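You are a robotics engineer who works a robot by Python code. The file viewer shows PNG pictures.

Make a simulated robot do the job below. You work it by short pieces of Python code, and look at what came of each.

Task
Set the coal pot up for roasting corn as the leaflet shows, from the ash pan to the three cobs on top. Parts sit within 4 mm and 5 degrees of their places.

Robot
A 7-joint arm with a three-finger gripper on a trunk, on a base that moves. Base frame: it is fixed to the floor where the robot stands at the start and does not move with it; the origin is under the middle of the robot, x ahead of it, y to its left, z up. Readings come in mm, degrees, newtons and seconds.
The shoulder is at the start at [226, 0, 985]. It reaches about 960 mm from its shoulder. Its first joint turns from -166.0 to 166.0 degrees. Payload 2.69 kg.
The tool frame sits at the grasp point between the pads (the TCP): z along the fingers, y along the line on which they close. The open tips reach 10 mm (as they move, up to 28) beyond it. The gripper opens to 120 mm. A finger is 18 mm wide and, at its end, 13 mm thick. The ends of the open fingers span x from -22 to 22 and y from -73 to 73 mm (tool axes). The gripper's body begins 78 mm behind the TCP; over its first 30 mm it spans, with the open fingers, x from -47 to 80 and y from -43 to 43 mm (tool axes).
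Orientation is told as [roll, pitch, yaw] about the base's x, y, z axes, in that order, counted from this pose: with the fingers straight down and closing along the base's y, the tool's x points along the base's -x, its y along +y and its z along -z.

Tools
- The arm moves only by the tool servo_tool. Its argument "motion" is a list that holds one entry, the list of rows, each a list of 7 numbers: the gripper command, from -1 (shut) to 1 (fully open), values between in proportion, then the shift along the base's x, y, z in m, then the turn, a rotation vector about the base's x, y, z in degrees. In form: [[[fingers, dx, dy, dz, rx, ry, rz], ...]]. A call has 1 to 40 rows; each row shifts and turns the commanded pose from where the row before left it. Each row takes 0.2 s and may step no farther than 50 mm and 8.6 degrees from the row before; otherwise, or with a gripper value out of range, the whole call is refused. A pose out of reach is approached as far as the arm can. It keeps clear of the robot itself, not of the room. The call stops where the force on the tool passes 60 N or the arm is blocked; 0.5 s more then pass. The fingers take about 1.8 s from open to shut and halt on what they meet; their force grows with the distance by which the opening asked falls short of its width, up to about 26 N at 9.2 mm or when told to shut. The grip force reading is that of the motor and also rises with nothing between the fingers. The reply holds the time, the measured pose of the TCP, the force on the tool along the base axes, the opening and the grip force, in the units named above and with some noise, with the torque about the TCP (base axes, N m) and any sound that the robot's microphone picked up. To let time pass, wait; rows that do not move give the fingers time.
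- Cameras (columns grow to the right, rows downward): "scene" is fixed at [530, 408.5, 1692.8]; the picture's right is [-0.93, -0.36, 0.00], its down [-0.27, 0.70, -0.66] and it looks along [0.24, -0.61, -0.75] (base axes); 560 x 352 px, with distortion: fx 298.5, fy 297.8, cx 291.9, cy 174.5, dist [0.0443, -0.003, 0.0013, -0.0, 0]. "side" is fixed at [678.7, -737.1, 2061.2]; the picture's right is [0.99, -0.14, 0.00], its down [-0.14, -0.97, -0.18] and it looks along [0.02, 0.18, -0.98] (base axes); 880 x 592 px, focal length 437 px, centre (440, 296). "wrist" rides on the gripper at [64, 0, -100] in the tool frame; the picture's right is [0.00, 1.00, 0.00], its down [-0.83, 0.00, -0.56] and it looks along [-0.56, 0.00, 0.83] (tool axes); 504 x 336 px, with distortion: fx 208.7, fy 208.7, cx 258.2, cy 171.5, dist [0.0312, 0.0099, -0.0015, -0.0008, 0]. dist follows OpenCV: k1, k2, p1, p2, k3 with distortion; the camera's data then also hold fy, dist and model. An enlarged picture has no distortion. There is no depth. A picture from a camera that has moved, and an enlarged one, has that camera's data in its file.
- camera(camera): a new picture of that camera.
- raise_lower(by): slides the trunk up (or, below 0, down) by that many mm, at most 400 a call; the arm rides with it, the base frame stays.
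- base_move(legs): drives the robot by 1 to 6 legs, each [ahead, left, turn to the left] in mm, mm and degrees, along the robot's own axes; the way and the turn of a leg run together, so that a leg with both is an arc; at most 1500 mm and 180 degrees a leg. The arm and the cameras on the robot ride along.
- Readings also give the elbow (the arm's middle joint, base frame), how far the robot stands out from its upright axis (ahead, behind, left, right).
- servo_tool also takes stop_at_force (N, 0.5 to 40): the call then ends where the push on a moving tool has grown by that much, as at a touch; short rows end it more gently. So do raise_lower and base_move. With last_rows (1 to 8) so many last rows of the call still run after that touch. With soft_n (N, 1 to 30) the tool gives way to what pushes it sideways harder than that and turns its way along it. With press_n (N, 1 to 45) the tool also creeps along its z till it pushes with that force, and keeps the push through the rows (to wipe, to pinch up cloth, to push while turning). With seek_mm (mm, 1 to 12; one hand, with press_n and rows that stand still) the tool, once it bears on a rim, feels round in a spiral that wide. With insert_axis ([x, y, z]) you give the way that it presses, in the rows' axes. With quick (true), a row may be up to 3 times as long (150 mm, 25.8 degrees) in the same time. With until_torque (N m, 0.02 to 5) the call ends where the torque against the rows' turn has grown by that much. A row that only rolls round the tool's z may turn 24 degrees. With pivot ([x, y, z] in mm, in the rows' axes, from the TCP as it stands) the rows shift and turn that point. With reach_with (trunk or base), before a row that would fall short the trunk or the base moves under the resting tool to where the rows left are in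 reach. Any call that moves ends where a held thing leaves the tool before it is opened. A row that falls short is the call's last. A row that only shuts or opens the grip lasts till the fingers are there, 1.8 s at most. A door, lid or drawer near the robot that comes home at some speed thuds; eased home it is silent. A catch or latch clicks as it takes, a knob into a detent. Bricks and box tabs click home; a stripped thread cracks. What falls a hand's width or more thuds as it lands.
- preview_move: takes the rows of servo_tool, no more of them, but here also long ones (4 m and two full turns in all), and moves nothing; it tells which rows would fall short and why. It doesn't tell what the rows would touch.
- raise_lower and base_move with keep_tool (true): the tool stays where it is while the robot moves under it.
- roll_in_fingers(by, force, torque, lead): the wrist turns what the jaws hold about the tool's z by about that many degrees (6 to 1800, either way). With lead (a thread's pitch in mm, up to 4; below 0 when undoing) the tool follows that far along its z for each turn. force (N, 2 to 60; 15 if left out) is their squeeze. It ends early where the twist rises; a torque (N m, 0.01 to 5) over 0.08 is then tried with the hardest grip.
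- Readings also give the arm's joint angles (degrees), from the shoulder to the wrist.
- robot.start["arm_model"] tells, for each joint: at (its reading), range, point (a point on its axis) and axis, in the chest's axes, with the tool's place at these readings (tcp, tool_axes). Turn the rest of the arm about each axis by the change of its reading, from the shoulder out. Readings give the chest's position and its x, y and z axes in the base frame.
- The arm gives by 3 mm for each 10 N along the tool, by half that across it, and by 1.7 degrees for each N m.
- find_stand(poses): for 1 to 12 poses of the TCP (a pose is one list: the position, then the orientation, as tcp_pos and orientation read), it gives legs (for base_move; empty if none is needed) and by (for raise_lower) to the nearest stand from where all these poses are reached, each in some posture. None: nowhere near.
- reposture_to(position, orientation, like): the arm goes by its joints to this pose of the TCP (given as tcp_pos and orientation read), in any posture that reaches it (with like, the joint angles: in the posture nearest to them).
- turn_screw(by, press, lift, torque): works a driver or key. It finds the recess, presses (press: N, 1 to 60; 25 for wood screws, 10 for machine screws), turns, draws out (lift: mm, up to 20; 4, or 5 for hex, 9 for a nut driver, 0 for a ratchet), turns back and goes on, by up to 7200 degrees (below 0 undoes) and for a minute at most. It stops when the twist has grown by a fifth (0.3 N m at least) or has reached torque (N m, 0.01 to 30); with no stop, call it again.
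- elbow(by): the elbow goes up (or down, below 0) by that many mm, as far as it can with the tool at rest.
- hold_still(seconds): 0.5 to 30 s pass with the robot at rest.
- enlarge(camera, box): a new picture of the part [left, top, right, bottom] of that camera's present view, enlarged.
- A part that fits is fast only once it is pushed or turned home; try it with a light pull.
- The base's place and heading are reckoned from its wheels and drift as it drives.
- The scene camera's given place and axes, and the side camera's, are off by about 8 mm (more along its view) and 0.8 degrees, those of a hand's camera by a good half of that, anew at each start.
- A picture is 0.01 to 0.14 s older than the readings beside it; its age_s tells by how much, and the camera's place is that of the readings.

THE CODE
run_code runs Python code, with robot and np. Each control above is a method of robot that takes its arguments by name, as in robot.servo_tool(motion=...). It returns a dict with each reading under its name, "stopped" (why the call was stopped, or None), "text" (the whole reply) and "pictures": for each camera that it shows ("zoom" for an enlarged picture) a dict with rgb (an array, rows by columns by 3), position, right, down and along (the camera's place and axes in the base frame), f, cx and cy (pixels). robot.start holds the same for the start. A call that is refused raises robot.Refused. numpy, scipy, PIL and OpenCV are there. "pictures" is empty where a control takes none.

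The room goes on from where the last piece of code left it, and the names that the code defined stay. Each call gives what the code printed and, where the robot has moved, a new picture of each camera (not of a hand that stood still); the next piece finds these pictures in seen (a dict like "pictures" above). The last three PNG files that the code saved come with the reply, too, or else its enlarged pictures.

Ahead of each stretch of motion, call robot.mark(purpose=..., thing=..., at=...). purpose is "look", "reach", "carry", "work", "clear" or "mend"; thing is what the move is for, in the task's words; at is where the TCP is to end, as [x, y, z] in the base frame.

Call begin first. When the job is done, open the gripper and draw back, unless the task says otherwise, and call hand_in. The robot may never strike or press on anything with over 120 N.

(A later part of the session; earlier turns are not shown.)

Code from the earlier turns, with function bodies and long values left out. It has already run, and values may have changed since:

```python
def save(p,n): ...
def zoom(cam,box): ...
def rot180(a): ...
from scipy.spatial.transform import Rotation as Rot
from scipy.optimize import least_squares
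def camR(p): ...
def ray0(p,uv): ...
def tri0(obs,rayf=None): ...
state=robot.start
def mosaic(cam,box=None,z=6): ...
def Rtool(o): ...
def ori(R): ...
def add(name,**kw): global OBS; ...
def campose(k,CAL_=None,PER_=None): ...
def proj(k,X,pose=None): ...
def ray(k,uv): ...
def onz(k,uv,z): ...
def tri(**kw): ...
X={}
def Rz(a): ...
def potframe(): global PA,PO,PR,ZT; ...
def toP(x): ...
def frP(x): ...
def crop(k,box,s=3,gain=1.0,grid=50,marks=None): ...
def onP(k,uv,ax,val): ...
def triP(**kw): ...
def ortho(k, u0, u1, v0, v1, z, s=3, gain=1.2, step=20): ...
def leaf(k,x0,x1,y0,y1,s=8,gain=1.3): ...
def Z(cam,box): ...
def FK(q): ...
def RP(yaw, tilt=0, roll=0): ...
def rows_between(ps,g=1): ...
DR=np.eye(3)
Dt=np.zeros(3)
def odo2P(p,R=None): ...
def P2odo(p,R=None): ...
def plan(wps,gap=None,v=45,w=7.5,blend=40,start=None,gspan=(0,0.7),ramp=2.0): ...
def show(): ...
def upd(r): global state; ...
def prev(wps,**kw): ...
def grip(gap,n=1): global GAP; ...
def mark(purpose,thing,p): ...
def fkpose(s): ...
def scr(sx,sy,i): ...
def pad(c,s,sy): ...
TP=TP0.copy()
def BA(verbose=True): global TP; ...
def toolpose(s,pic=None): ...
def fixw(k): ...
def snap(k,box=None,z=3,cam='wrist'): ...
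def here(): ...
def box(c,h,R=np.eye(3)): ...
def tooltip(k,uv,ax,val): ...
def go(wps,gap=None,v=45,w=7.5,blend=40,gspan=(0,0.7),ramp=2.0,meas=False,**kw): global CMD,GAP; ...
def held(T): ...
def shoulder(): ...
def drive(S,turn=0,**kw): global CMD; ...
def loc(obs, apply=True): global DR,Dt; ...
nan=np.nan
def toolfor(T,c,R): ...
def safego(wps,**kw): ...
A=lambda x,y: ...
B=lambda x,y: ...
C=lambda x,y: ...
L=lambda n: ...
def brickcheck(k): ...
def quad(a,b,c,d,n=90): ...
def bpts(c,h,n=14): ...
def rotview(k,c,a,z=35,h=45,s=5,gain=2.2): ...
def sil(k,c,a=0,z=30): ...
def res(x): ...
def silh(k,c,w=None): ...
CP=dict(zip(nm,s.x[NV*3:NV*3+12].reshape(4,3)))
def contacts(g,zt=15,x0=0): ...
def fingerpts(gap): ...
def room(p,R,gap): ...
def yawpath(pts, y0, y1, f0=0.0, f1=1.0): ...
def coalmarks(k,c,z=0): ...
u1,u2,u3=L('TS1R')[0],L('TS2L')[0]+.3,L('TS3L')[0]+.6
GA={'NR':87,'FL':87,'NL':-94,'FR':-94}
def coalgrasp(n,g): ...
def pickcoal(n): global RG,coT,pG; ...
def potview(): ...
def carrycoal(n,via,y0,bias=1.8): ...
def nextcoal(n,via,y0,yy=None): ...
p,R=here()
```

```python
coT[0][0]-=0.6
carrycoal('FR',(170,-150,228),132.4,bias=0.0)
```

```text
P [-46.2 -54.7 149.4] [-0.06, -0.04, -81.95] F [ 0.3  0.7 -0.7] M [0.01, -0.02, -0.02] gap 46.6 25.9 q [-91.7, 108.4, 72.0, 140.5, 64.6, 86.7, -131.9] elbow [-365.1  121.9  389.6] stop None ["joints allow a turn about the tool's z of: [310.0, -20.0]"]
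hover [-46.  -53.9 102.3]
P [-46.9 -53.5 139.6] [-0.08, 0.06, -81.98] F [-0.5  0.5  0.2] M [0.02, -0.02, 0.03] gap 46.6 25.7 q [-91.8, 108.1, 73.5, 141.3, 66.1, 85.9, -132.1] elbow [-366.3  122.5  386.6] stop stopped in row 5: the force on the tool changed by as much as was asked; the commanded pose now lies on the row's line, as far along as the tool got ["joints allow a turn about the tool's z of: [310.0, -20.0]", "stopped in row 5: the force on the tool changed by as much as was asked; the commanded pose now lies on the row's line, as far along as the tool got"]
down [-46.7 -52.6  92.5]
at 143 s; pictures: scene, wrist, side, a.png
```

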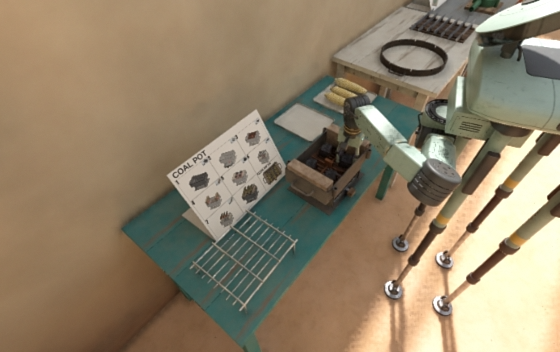

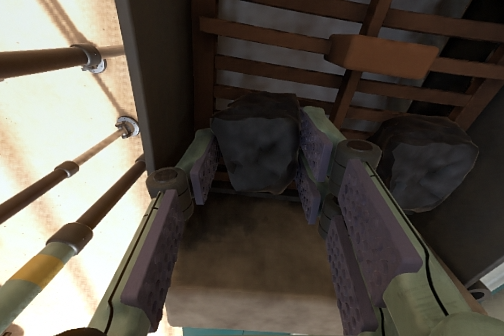

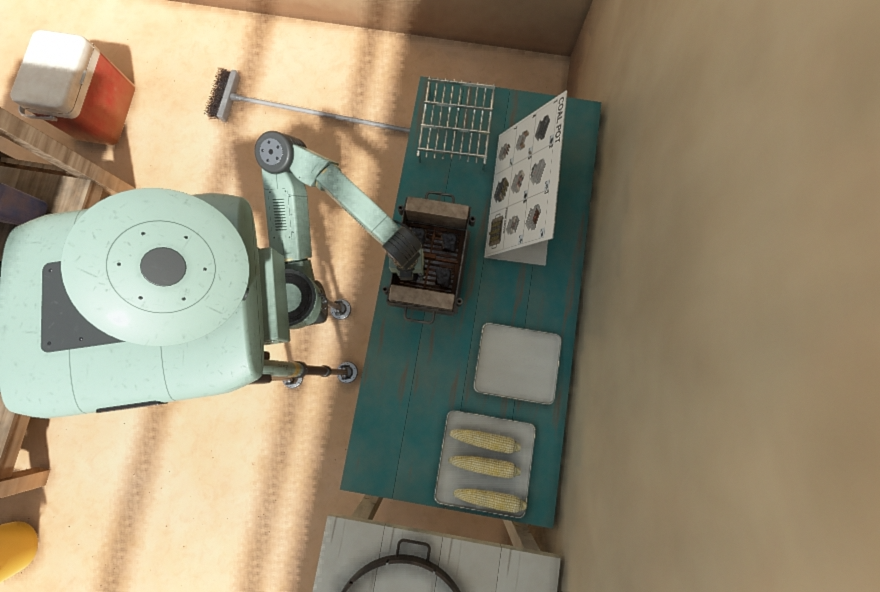

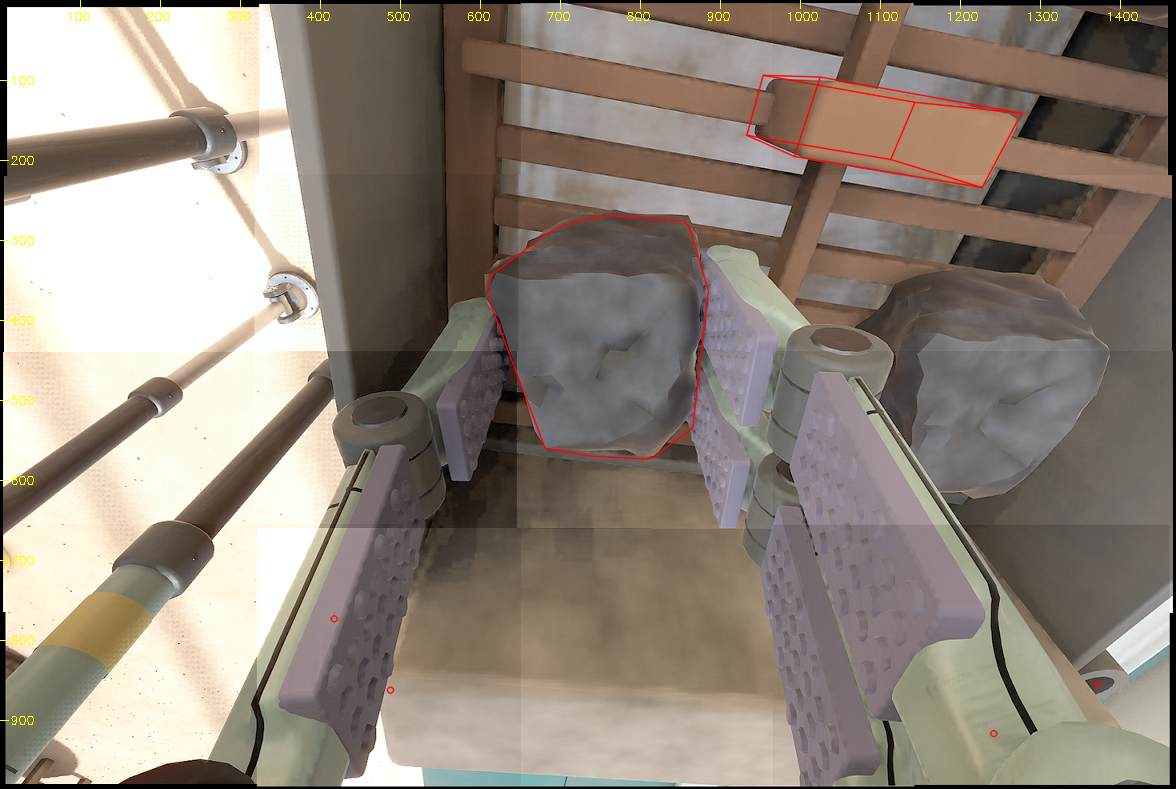

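```python
p,R=here();mark('clear','coal',(p[0],p[1],240));grip(51.5)
go([((p[0]+1,p[1],197),R)],v=26)
upd(robot.raise_lower(by=45));CMD=None
rods=np.array([[L('rR%d'%i),L('rL%d'%i)] for i in range(9)]);gc=rods.mean((0,1));d=(rods[:,1]-rods[:,0]).mean(0);gy=np.degrees(np.arctan2(-d[0],d[1]));print(gc,gy,np.linalg.norm(d),rods[:,:,2].mean(1),np.linalg.norm(rods[8]-rods[0],axis=1))
mark('reach','grill',(gc[0],gc[1],106))
drive((-236,-176))
safego(yawpath([(2,200,238),(gc[0],gc[1],185),(gc[0],gc[1],150)],278,180+gy,0,2),gap=102,v=[45,45,22],w=8.4,blend=[60,20])
snap('w21');save(crop('w21',[0,0,1470,987],1,1.2,grid=100,marks=[X[m] for m in X if m[0] in 'tpbTr']+[frP([[u,v,0] for v in np.linspace(200,650,10)]) for u in (-148.8,5.7)]),'a.png')
potview()
```

```text
P [-46.6 -53.4 139.5] [-0.11, 0.04, -81.97] F [0.9 0.4 0. ] M [-0.03, -0.01, 0.01] gap 51.7 0.1 q [-91.7, 108.1, 73.6, 141.2, 66.1, 85.9, -132.1] elbow [-366.3  122.5  386.6] stop None ['mean force: [0.12, -0.44, 0.31]', "joints allow a turn about the tool's z of: [310.0, -20.0]"]
P [-46.2 -53.8 197.4] [-0.11, 0.04, -81.94] F [ 0.2 -0.8  0.1] M [-0.01, -0.0, 0.01] gap 51.7 0.0 q [-92.6, 111.1, 64.7, 136.7, 57.5, 90.8, -130.0] elbow [-367.5  110.1  407. ] stop None ["joints allow a turn about the tool's z of: [310.0, 0.0]"]
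P [-46.1 -53.  241.2] [-0.09, -0.02, -81.94] F [-0.3  0.1  0.8] M [0.02, 0.04, 0.04] gap 51.7 0.1 q [-92.4, 110.7, 64.7, 136.7, 57.7, 91.0, -130.2] elbow [-366.   114.   451.5] stop None []
[  4.4 465.2  78.2] 2.2065501253053283 274.8359845310791 [77.  78.2 78.7 78.6 78.5 78.7 78.7 78.3 77.3] [208.  208.2]
P [  3.6 -20.  241.3] [-0.09, 0.0, -81.96] F [-0.1 -0.1  0. ] M [0.02, 0.03, 0.03] gap 51.7 0.1 q [-92.4, 110.8, 64.6, 136.7, 57.6, 91.0, -130.2] elbow [-315.5  146.9  452.5] stop None []
leg [57.6 17.3  0. ] shoulder (array([-235.7, -176.4,  310.3]), np.float64(17.1548986861286)) [178.6, -490.7, 0.2]
P [  5.  465.2 150.7] [0.04, 0.1, -177.73] F [-0.  -0.3  0.3] M [0.01, -0.01, 0.02] gap 101.9 0.0 q [-75.8, 96.1, 88.3, 46.6, 86.6, 95.4, 43.8] elbow [-221.3  182.8  354.1] stop None ["joints allow a turn about the tool's z of: [120.0, -210.0]"]
at 151 s; pictures: scene, wrist, side, a.png, b.png
```

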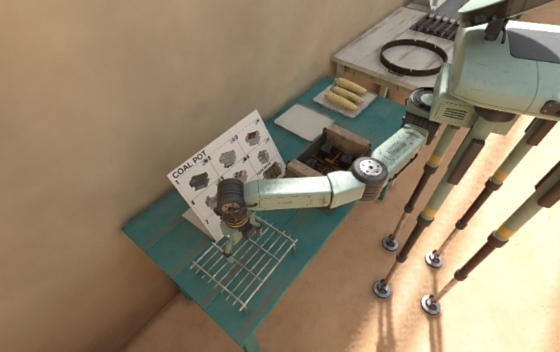

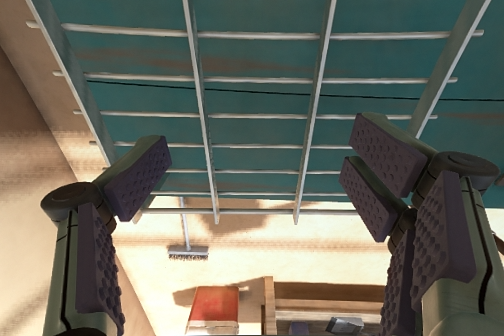

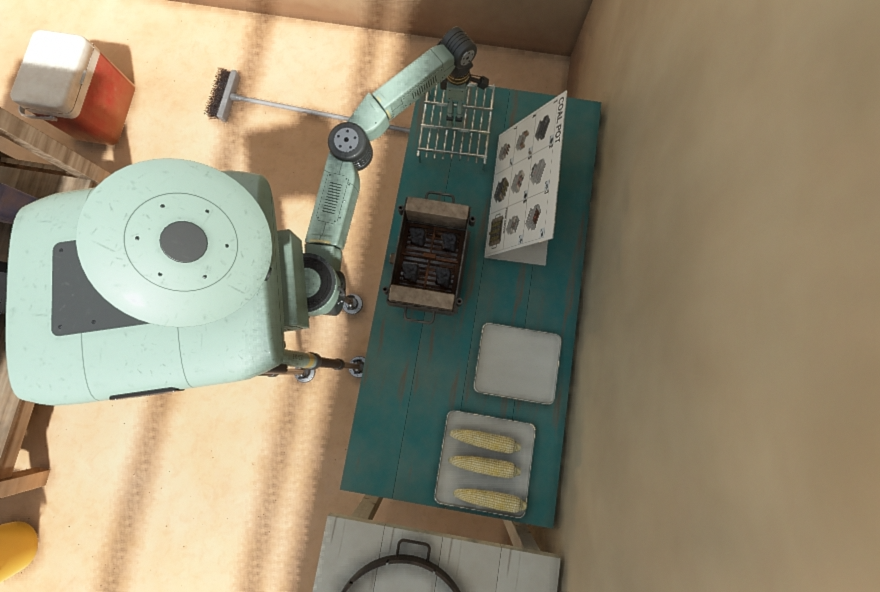

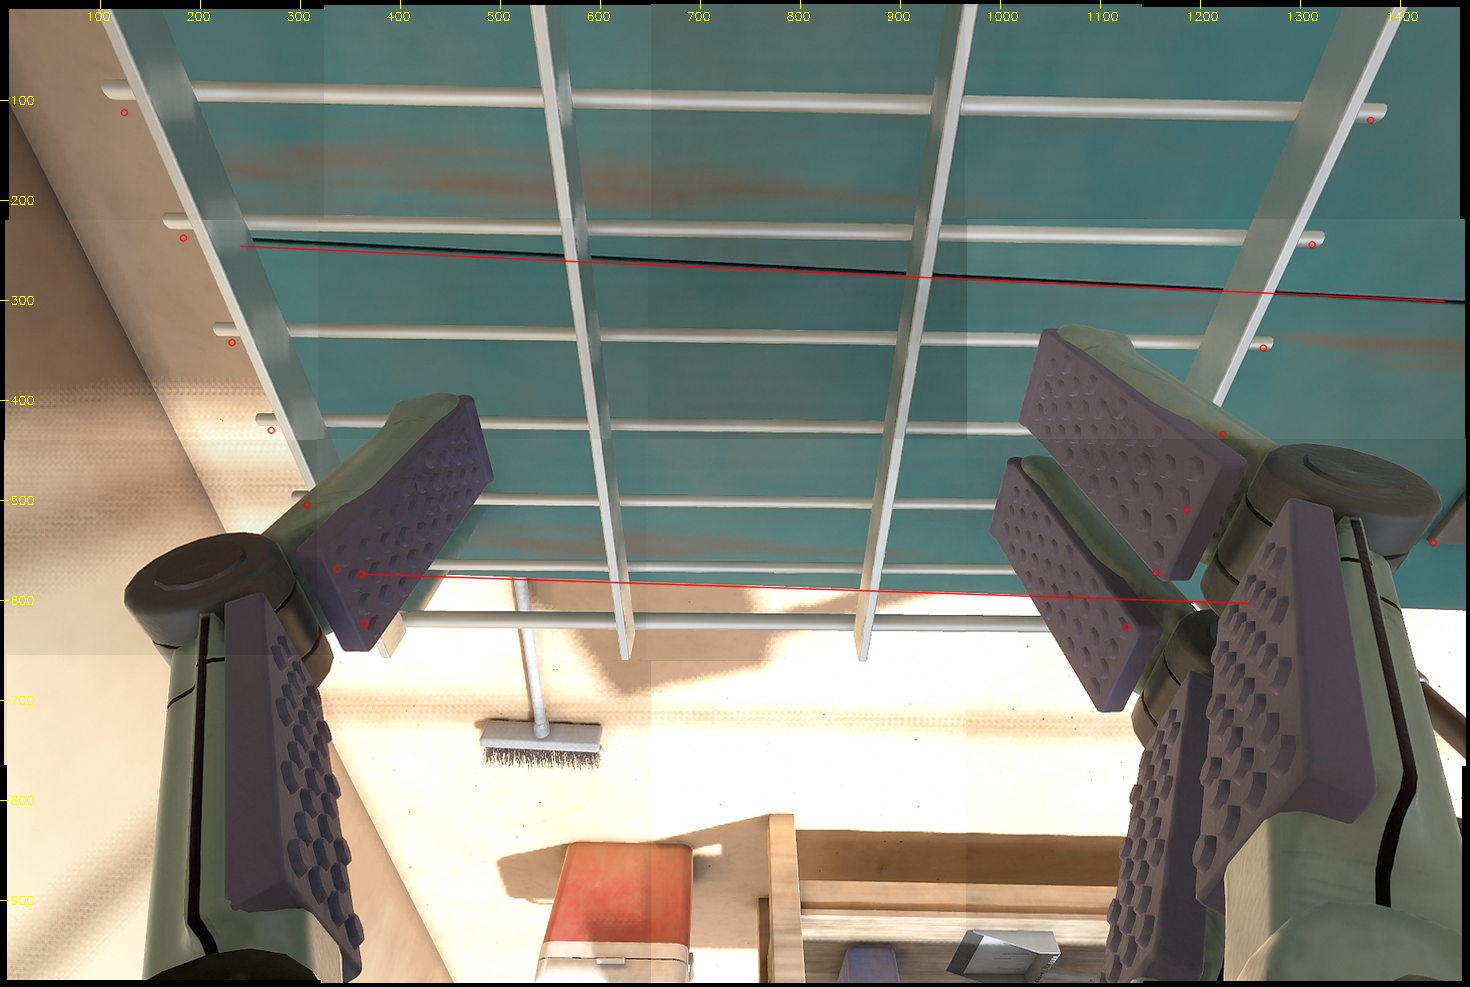

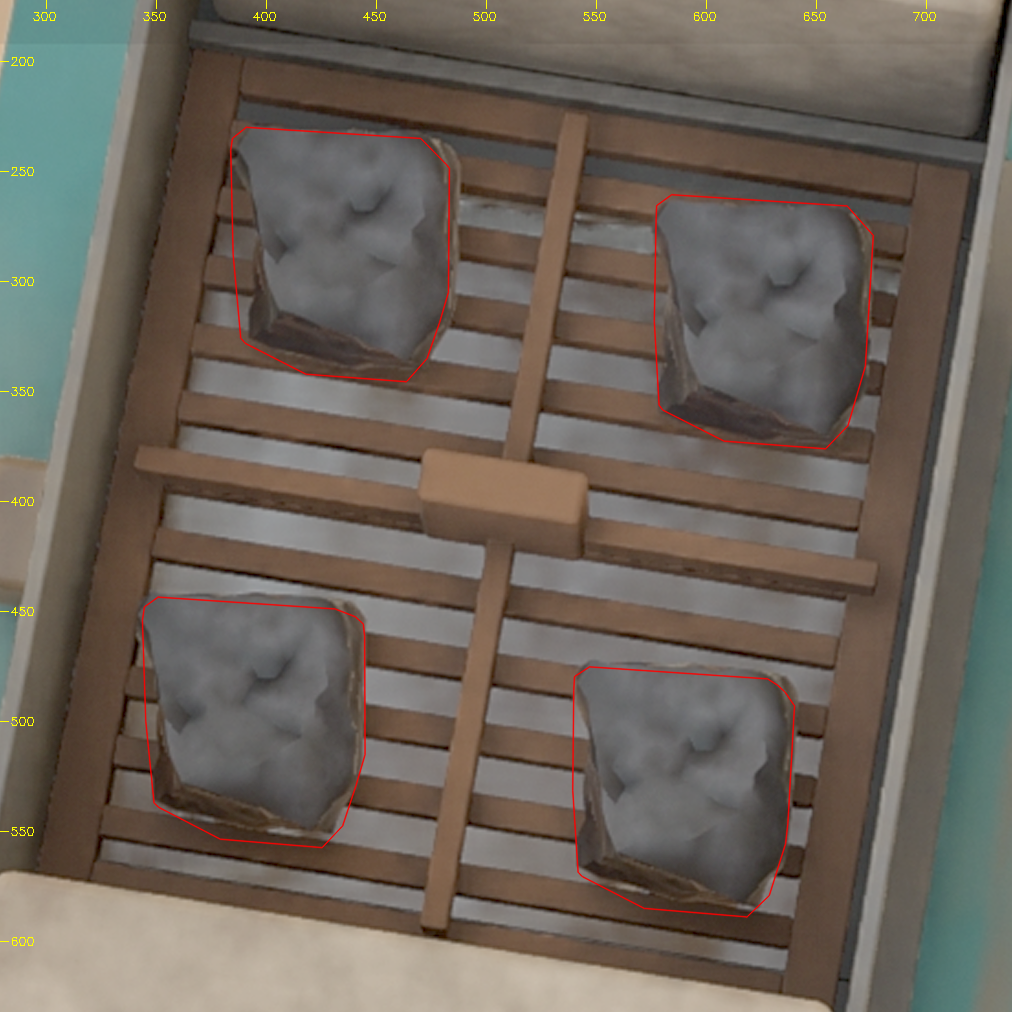

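```python
Rgy=Rz(gy)
def rod(i,s): return gc+Rgy@[(i-4)*26.0,s*137.5,0.4 if 0<i<8 else -1.1]
oR=[('w21',q,rod(i,s)) for q,i,s in [((104,90),6,1),((164,221),5,1),((214,329),4,1),((256,419),3,1),((292,496),2,1),((1385,113),6,-1),((1323,238),5,-1),((1272,343),4,-1)]]
oT=[('w21',(255,240),(u1,nan,0)),('w21',(1462,302),(u1,nan,0)),('w21',(470,575.5),(-148.8,nan,0)),('w21',(1460,610),(-148.8,nan,0)),('w21',(162,10),(nan,652.7,0)),('w21',(1428,540),L('bNL'))]
def pnp(obs,sig=(20,20,20,2,2,2)):
    c=here()[0];rs=[(toP(ray(k,uv)[0]),ray(k,uv)[1]@PR,np.array(x,float)) for k,uv,x in obs]
    def res(x):
        r=[];A=Rot.from_rotvec(x[3:],degrees=True).as_matrix()
        for o,d,Y in rs:
            o2=A@(o-c)+c+x[:3];d2=A@d
            if np.isnan(Y).any():
                a=np.isnan(Y)*1.;n=np.cross(a,np.where(np.isnan(Y),o2,Y)-o2);r.append([d2@n/np.linalg.norm(n)*626])
            else: r.append(((Y-o2)/np.linalg.norm(Y-o2)-d2)*626)
        return np.concatenate(r+[x/sig])
    s=least_squares(res,np.zeros(6));print(np.round(s.x,2).tolist(),'sd',np.round(np.sqrt(np.diag(np.linalg.inv(s.jac.T@s.jac))),2).tolist(),s.fun[:-6]);return s.x
pnp(oR);pnp(oT,(20,20,20,.3,.3,2));pnp(oR+oT)
print(state['text'])
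p,R=here()
snap('side21',[410,40,557,139],6,'side');snap('scene21',[195,205,288,263],6,'scene')
mk=[frP(p+R@scr(a,b,i)(TP)) for a in(-1,1) for b in(-1,1) for i in(0,1)]
save(crop('side21',[120,120,520,540],2.5,1.2,marks=mk),'a.png');save(crop('scene21',[100,20,440,350],3,1.2,marks=mk),'b.png')
```

```text
[-2.87, -1.54, -2.52, 0.26, 0.24, 0.49] sd [0.44, 0.96, 0.22, 0.31, 0.34, 0.09] [ 0.8  0.4  0.3  0.4 -0.  -0.1  0.1 -0.2 -0.2 -0.5 -0.4 -0.  -0.6 -0.4  0.1  1.5  0.3 -0.3 -0.5 -0.   0.1 -1.3  0.3  0.2]
[-1.45, 4.81, 2.81, -0.32, -0.36, 0.4] sd [0.79, 1.51, 0.88, 0.19, 0.26, 0.11] [-0.5 -0.7  1.1  1.  -0.4 -0.3 -0.5  0.9]
[-3.41, -0.15, -1.9, -0.05, -0.2, 0.52] sd [0.24, 0.43, 0.18, 0.12, 0.13, 0.05] [  0.9  -1.7  -1.5   0.3  -1.8  -1.6  -0.3  -1.7  -1.3  -1.3  -1.7  -0.7  -1.6  -1.6  -0.2   1.2   1.2  -1.   -0.1   0.6  -0.5  -0.4   0.5  -0.3
   3.3   0.1   0.5  -2.5 -12.2  -1.7  -1.9   3.8]
time_s: 151.1
tcp_pos: [826.4, 50.3, 869.1]
orientation: [0.0, 0.1, 165.1]
wrist_force: [-0.1, -0.3, 0.3]
moment: [0.01, -0.01, 0.02]
finger_gap: 101.9
finger_force: 0.0
joint angles: [-75.8, 96.1, 88.3, 46.6, 86.6, 95.4, 43.8]
elbow: [526.4, -152.8, 1072.1]
joints allow a turn about the tool's z of: [120.0, -210.0]
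trunk travel left (down, up): [-605.0, 8.0]
robot x, y, heading: [178.9, -490.6, 0.2]
stands out: [732.0, 306.0, 614.0, 306.0]
chest position: [306.8, -491.9, 1028.4]
chest axes: [[1.0, 0.0003, 0.0], [-0.0003, 1.0, 0.0], [0.0, 0.0, 1.0]]
at 151 s; pictures: a.png, b.png
```

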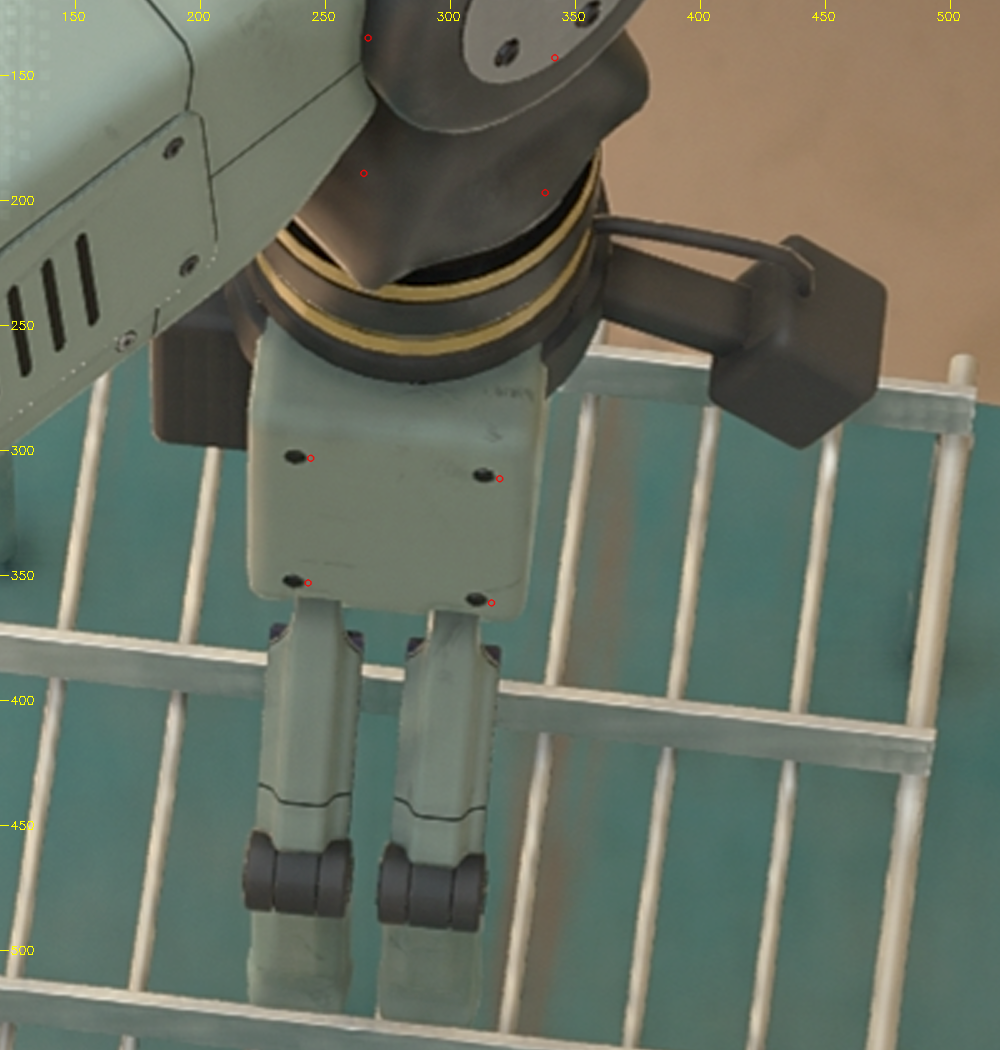

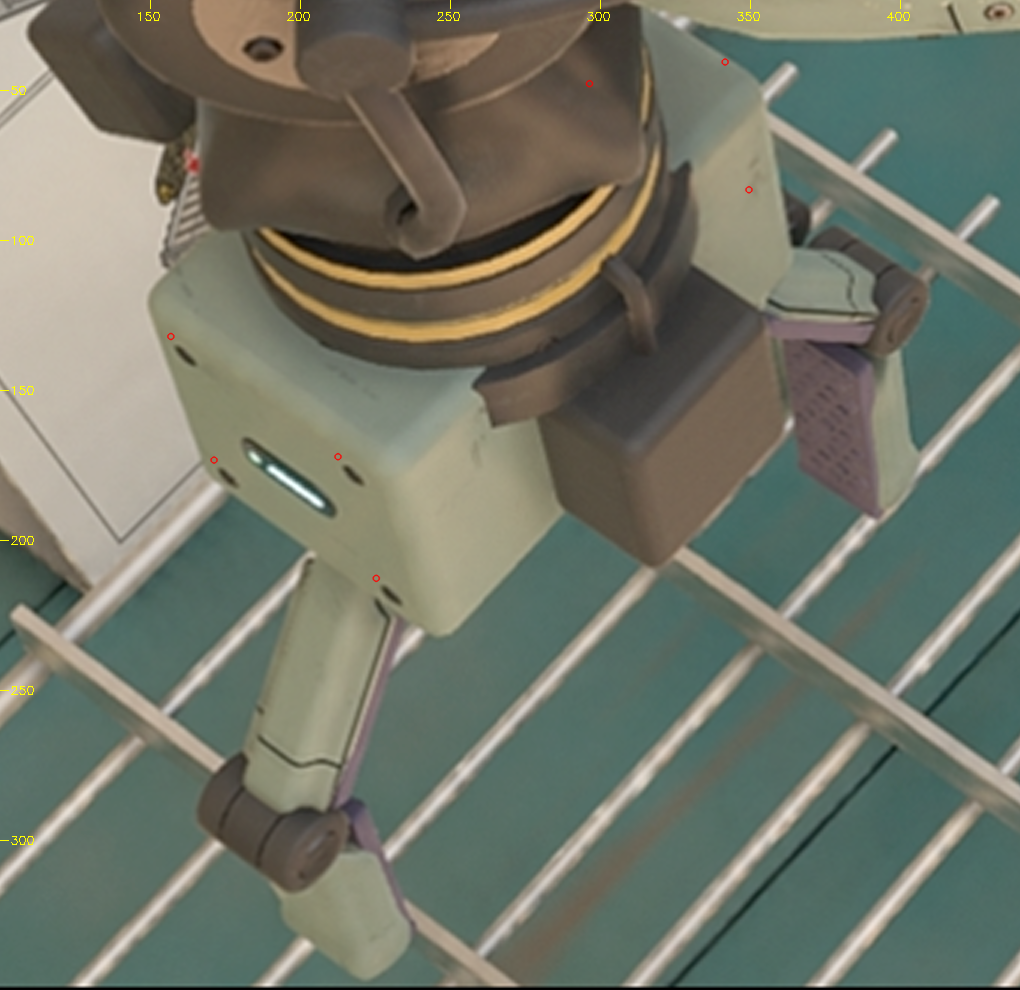

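```python
def screwfit(obs):
    p,R=here()
    def res(x): return np.concatenate([proj(k,frP(p+x[:3]+Rz(x[3])@R@scr(*s)(TP)))-uv for k,s,uv in obs])
    s=least_squares(res,np.zeros(4));print('screws',np.round(s.x,2).tolist(),s.fun);return s.x
screwfit([('side21',(-1,1,0),(238,302.6)),('side21',(1,1,0),(313.4,310)),('side21',(-1,1,1),(237.2,352.2)),('side21',(1,1,1),(310.6,359.6)),('scene21',(1,-1,0),(161.7,138.3)),('scene21',(-1,-1,0),(217.7,178.3)),('scene21',(1,-1,1),(175.8,179)),('scene21',(-1,-1,1),(230.2,218.3))])
def shiftodo(d,yaw=0):
    global DR,Dt
    cw=frP(here()[0]);A=Rz(yaw);DR=A@DR;Dt=A@(Dt-cw)+cw+PR@np.array(d,float);show()
shiftodo((-3,-.3,-2),0.4);fixw('w21')
print([tooltip('w21',uv,0,x) for uv,x in [((472,397),9),((494,478),-9),((1043,329),22),((1019,423),4),((1008,458),-4),((989,531),-22)]])
print([tooltip('w19',uv,0,x) for uv,x in [((578,379),9),((591,459),-9),((933,314),22),((916,403),4)]])
print('bars',[(onP('w21',q,2,92.2)-gc)@Rgy for q in [(531,10),(546,10),(620,658),(630,658),(963,10),(977,10),(858,660),(867,660)]])
```

```text
screws [-3.21, 0.56, -0.63, 0.37] [-0.  -0.2  0.2  0.1 -0.1  0.  -0.1  0.2 -0.2 -0.1  0.  -0.2 -0.   0.2  0.1  0.1]
P [  2.  464.9 148.7] [0.04, 0.1, -177.33] F [-0.  -0.3  0.3] M [0.01, -0.01, 0.02] gap 101.9 0.0 q [-75.8, 96.1, 88.3, 46.6, 86.6, 95.4, 43.8] elbow [-222.4  180.9  352.1] stop None ["joints allow a turn about the tool's z of: [120.0, -210.0]"]
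[array([  9. , -51. ,  16.6]), array([ -9. , -51.3,  17.5]), array([22. , 50.8, 16.9]), array([ 4. , 51. , 16.8]), array([-4. , 51. , 17.6]), array([-22. ,  51.2,  17.8])]
[array([  9. , -33.5,  25.3]), array([ -9. , -33.5,  25.4]), array([22. , 33.8, 25.2]), array([ 4. , 33.4, 25.7])]
bars [array([65.7, 40.8, 14. ]), array([65.8, 38.1, 14. ]), array([-105.9,   41.9,   14. ]), array([-105.9,   38.5,   14. ]), array([ 66.7, -39. ,  14. ]), array([ 66.8, -41.6,  14. ]), array([-106. ,  -38.2,   14. ]), array([-105.9,  -41.2,   14. ])]
at 151 s; pictures: none, as the robot has not moved
```

```python
Rgr=RP(180+gy)
go([((gc[0],gc[1],125),Rgr),((gc[0],gc[1],104.5),Rgr)],gap=95,v=16)
grip(0)
pG,RG=here();giT=(np.array([((np.r_[gc[:2],0]-pG)@RG)[0],0,pG[2]]),RP(180).T);print(giT[0])
snap('w22');
mark('carry','grill',(0,0,225))
go([pG+[0,0,15],pG+[0,-20,50]],v=20,blend=12)
def grillmarks():
    c,R=held(giT);return [frP([c+R@[a*104.05,b*119.7,0],c+R@[a*104.05,b*119.7,77]]) for a in(-1,1) for b in(-1,1)]+[frP(c+R@[(i-4)*26,s*137.5,78.6 if 0<i<8 else 77.1]) for i in range(9) for s in(-1,1)]
snap('w23');save(crop('w23',[0,0,1470,987],.8,1.2,grid=100,marks=grillmarks()),'a.png')
snap('scene23',[180,190,305,310],4,'scene');save(crop('scene23',[0,0,560,480],2,1.2,marks=grillmarks()),'b.png')
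```

```text
P [  4.3 465.  104.6] [-0.0, 0.12, -177.78] F [0.  0.9 0.7] M [0.0, 0.0, 0.02] gap 94.7 0.1 q [-76.1, 92.8, 89.8, 47.8, 87.9, 92.0, 43.6] elbow [-222.5  185.   328.4] stop None ["joints allow a turn about the tool's z of: [120.0, -210.0]"]
P [  4.7 465.1 104.8] [0.05, 0.12, -177.83] F [ 1.5 -0.8  1.7] M [0.57, 0.03, 0.15] gap 83.4 26.1 q [-76.0, 92.8, 89.8, 47.7, 87.9, 92.0, 43.7] elbow [-222.5  185.   328.4] stop None ['mean force: [-0.58, -0.08, 0.48]', "joints allow a turn about the tool's z of: [120.0, -210.0]"]
[ -0.5   0.  104.8]
P [  4.9 445.4 155. ] [0.05, -0.01, -177.78] F [-1.3  0.4 -6.2] M [-0.04, 0.02, -0.04] gap 83.4 25.5 q [-78.8, 96.8, 87.8, 54.2, 85.7, 95.8, 39.6] elbow [-239.3  183.8  353.3] stop None ["joints allow a turn about the tool's z of: [130.0, -210.0]"]
at 155 s; pictures: scene, wrist, side, a.png, b.png
```

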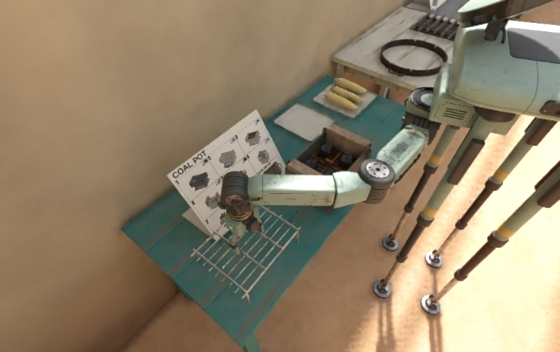

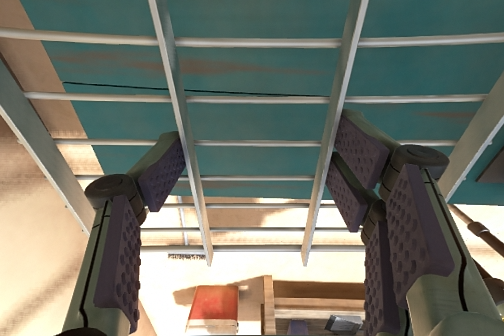

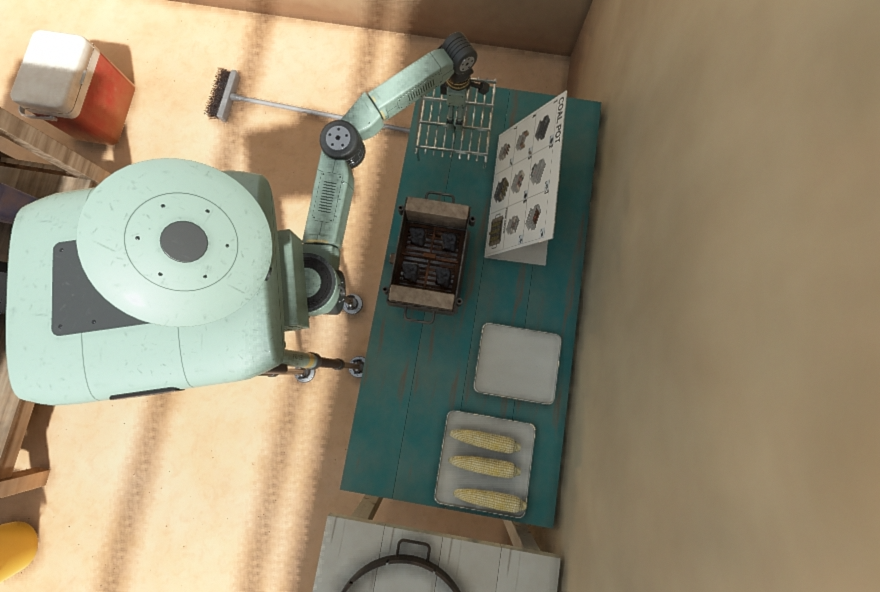

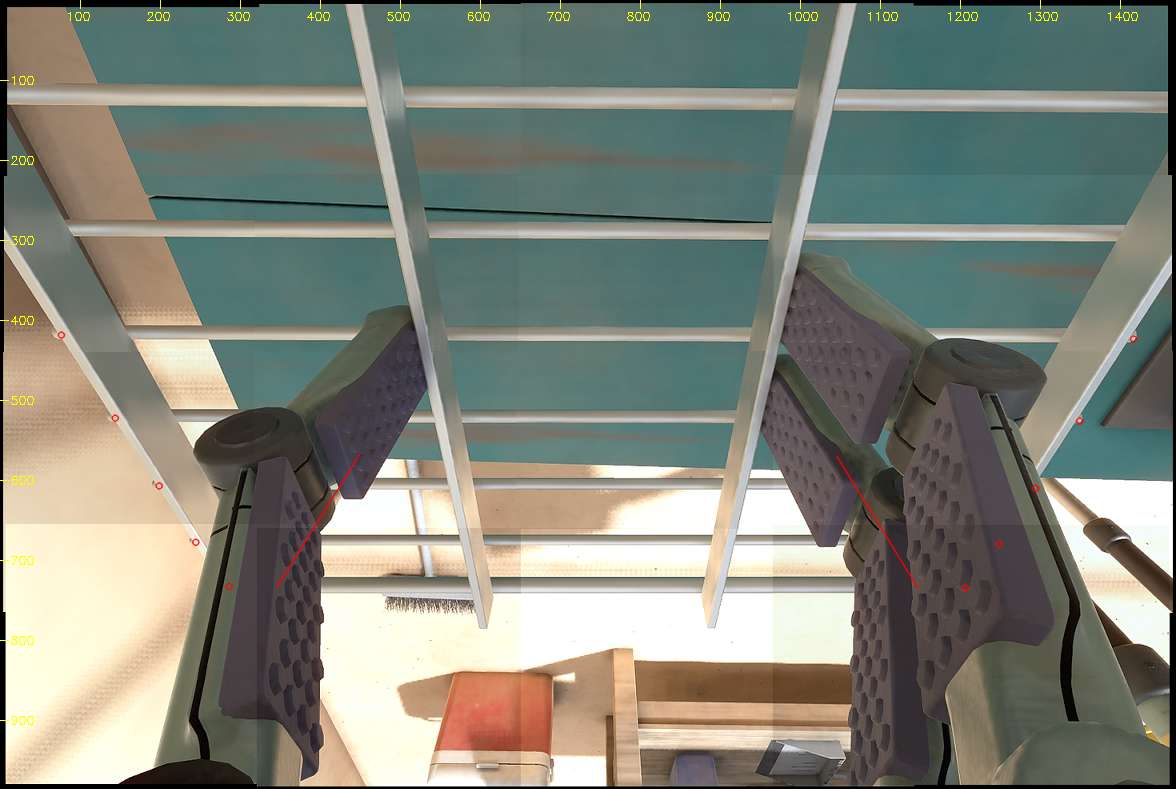

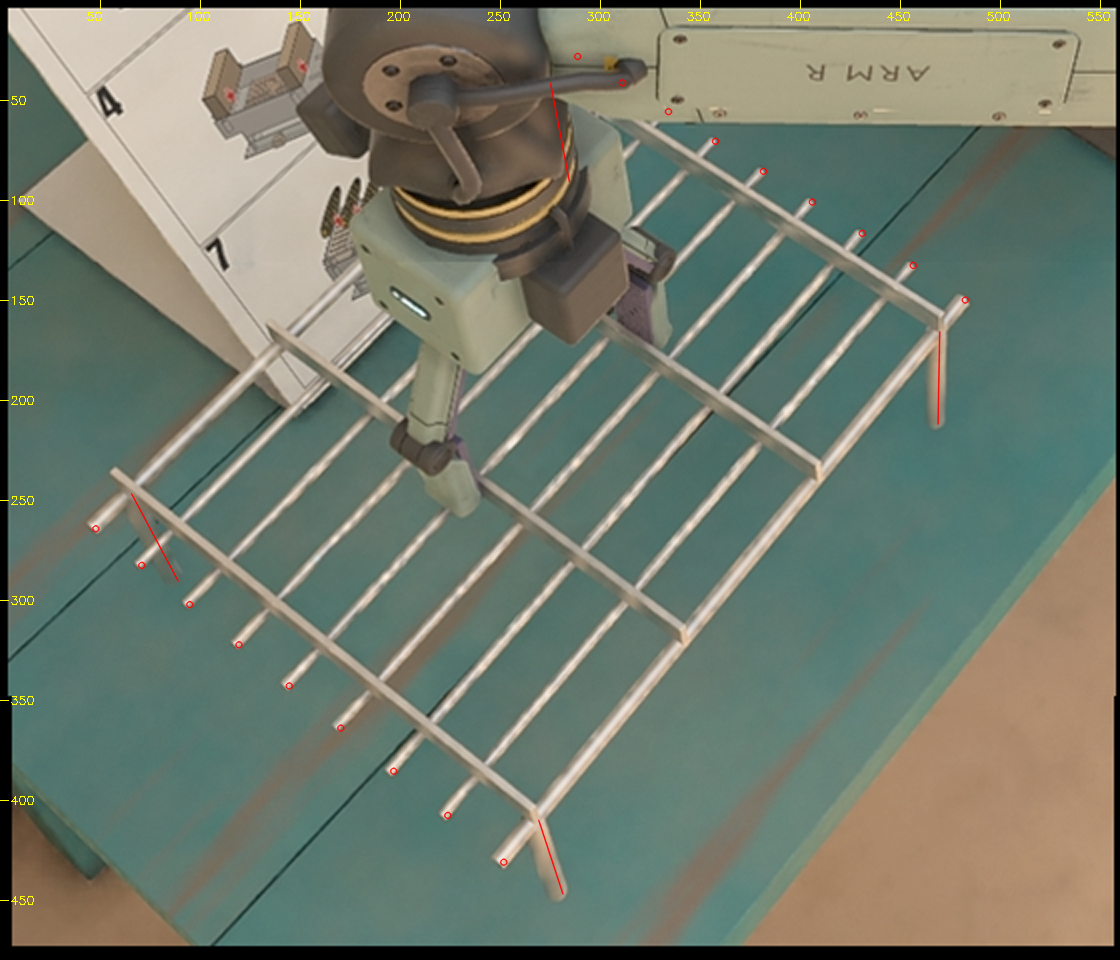

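```python
R180=RP(180)
safego([((3,330,278),RP(181)),((0.5,0,284),R180),((0.5,0,266),R180)],v=[34,34,14],blend=[50,14])
def grillview(k):
    c,R=held(giT);print(c,np.round(Rot.from_matrix(R).as_euler('xyz',degrees=True),2).tolist())
    snap('side'+k,[355,185,502,320],6,'side');snap('scene'+k,[275,105,385,215],6,'scene');snap('w'+k,z=3)
    ims=[]
    for cam in('side','scene'):
        row=[]
        for n in('tNL','tFL','tNR','tFR'):
            q=proj(cam+k,X[n]+[0,0,25]);row.append(crop(cam+k,[round(q[0])-50,round(q[1])-60,round(q[0])+50,round(q[1])+60],4.5,1.5,grid=20,marks=grillmarks()+[X[n]]))
        ims.append(np.hstack(row))
    save(np.vstack(ims),'b.png');save(crop('w'+k,[0,0,1470,987],1,1.3,grid=100,marks=grillmarks()+[X[m] for m in X if m[0] in 'tpb']+box(np.array([-.8,.9,113.7]),np.array([18,6,17.4]))),'a.png')
grillview('24')
```

```text
P [  0.2  -0.2 266.3] [0.23, -0.13, -179.91] F [ 0.7  0.5 -5.5] M [0.02, -0.02, 0.01] gap 83.4 25.3 q [-93.5, 109.0, 61.2, 132.8, 56.2, 96.5, -28.8] elbow [-324.4  145.8  441.6] stop None ["joints allow a turn about the tool's z of: [210.0, -10.0]"]
[ -0.5  -0.6 161.5] [-0.23, 0.13, 0.09]
at 159 s; pictures: scene, wrist, side, b.png, a.png
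```

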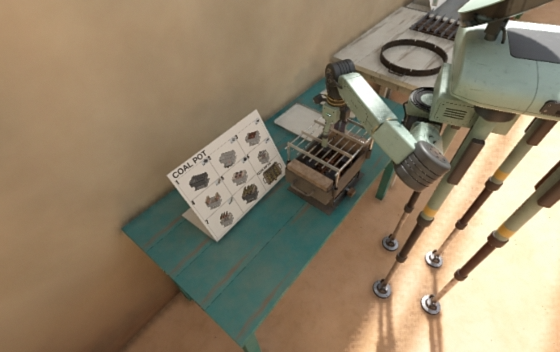

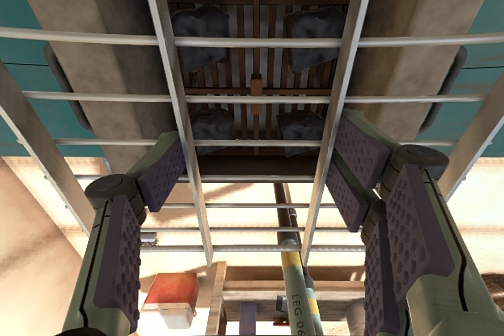

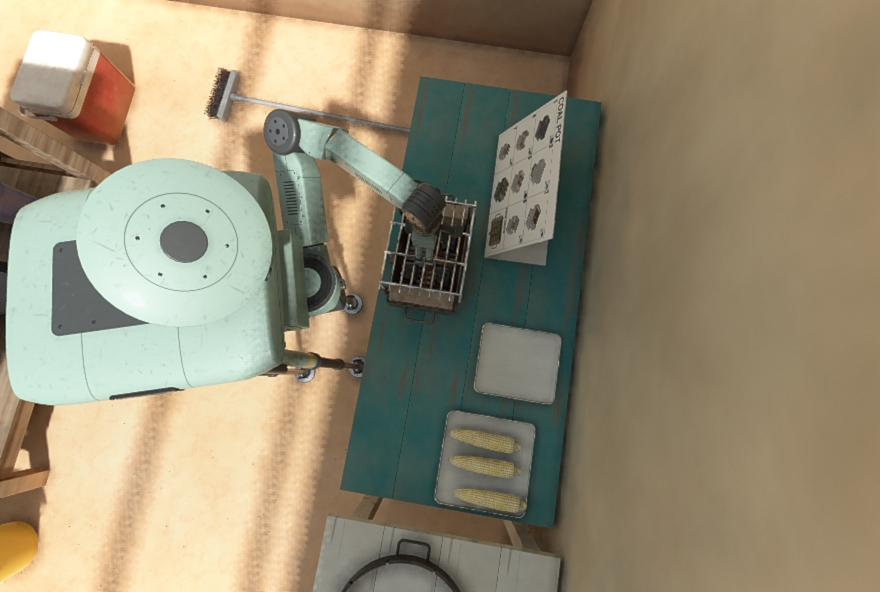

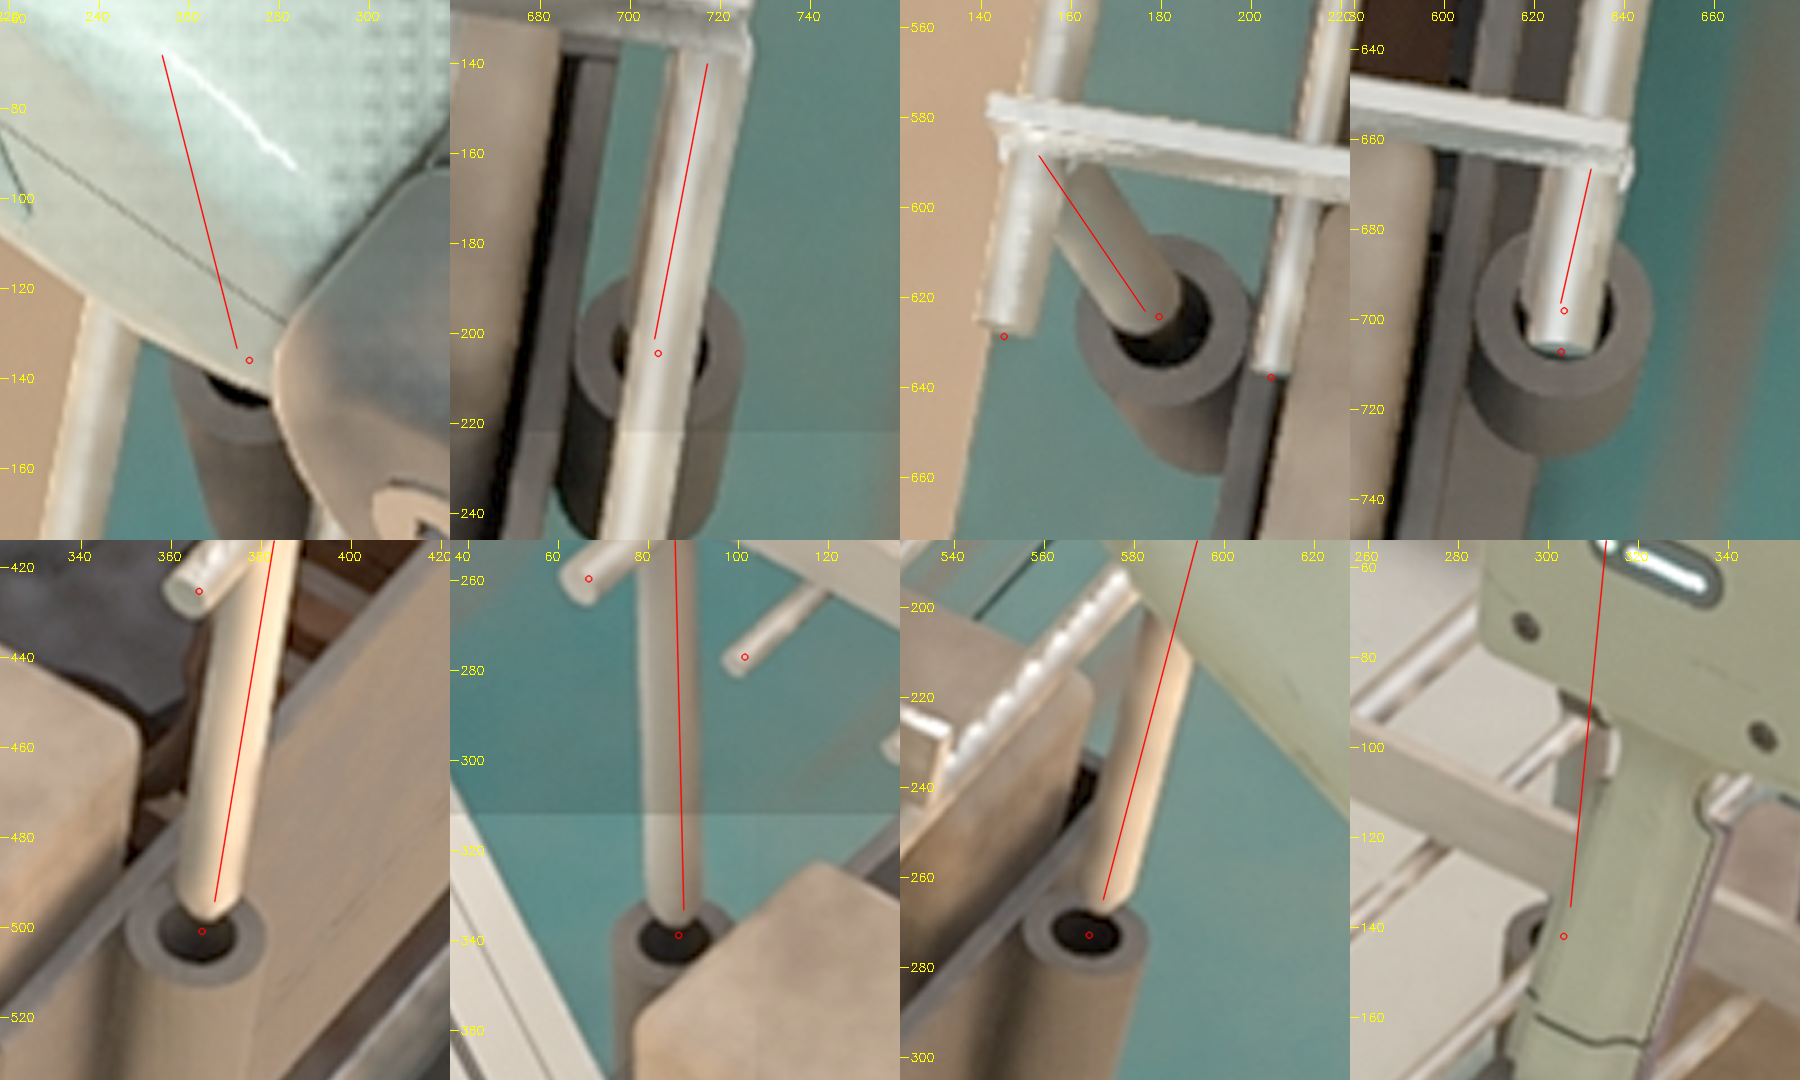

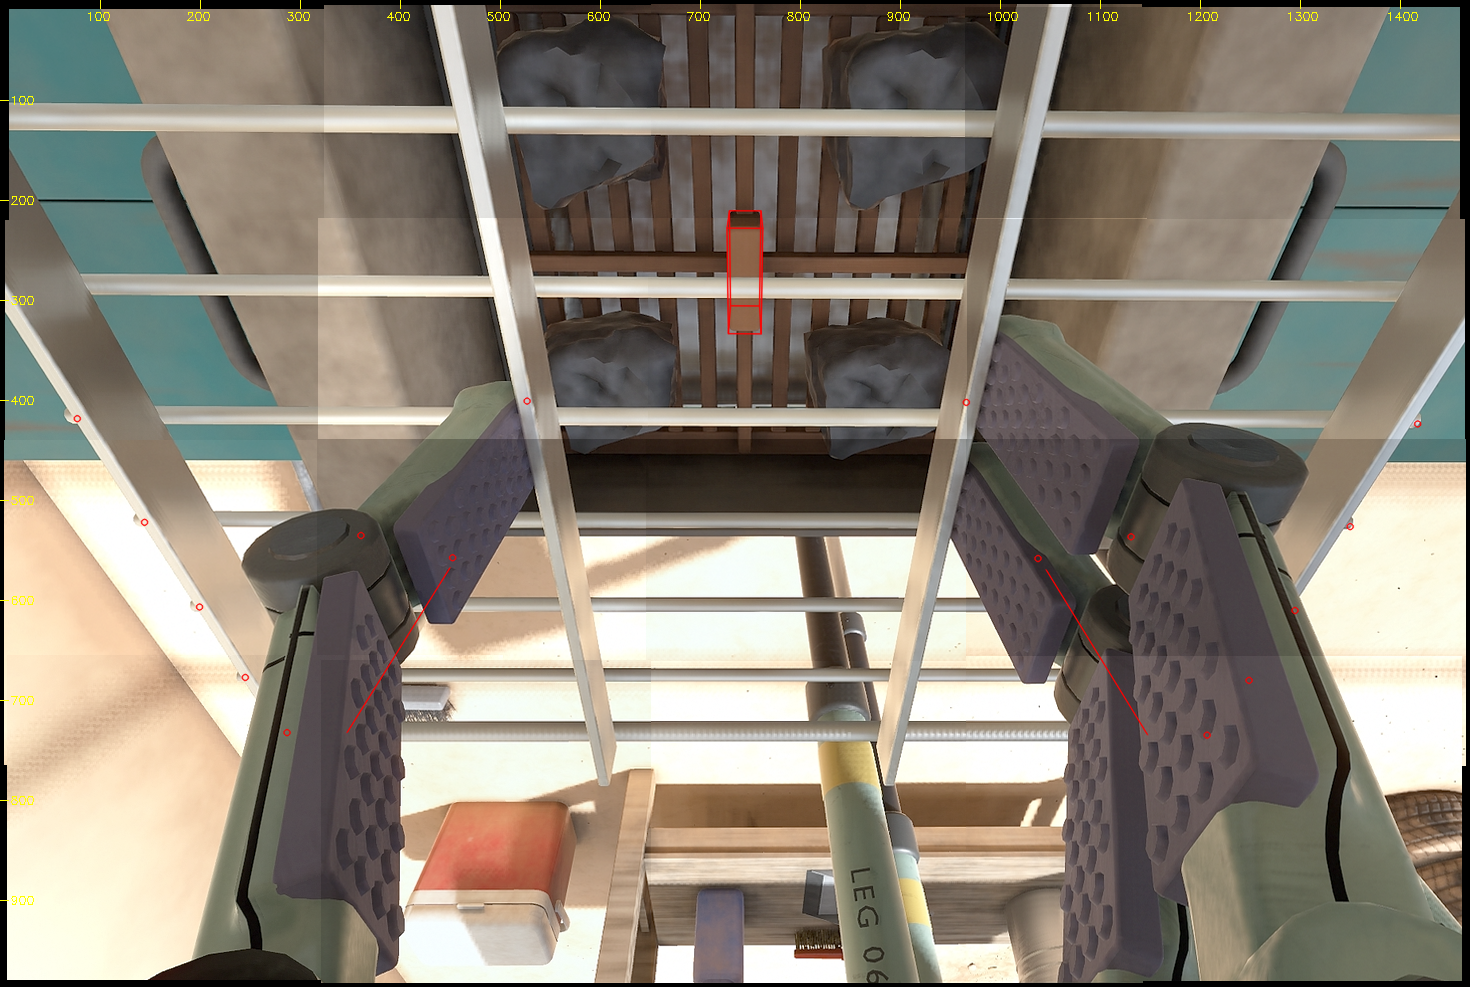

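```python
r=go([((0.7,-0.2,213),R180)],v=5,ramp=1,stop_at_force=8)
grillview('25')
save(leaf('wL7',-115,-20,5,85,11),'c.png')
```

```text
P [  1.2   0.7 223.8] [0.13, -0.04, -179.92] F [-0.9  0.6 -5. ] M [0.11, 0.12, 0.01] gap 83.4 25.2 q [-93.4, 106.7, 67.0, 136.5, 61.8, 92.8, -29.8] elbow [-324.5  152.1  426.6] stop stopped in row 12: the force on the tool changed by as much as was asked; the commanded pose now lies on the row's line, as far along as the tool got ["joints allow a turn about the tool's z of: [210.0, -20.0]", "stopped in row 12: the force on the tool changed by as much as was asked; the commanded pose now lies on the row's line, as far along as the tool got"]
[  0.6   0.4 119.1] [-0.13, 0.04, 0.08]
at 162 s; pictures: scene, wrist, side, b.png, a.png, c.png
```

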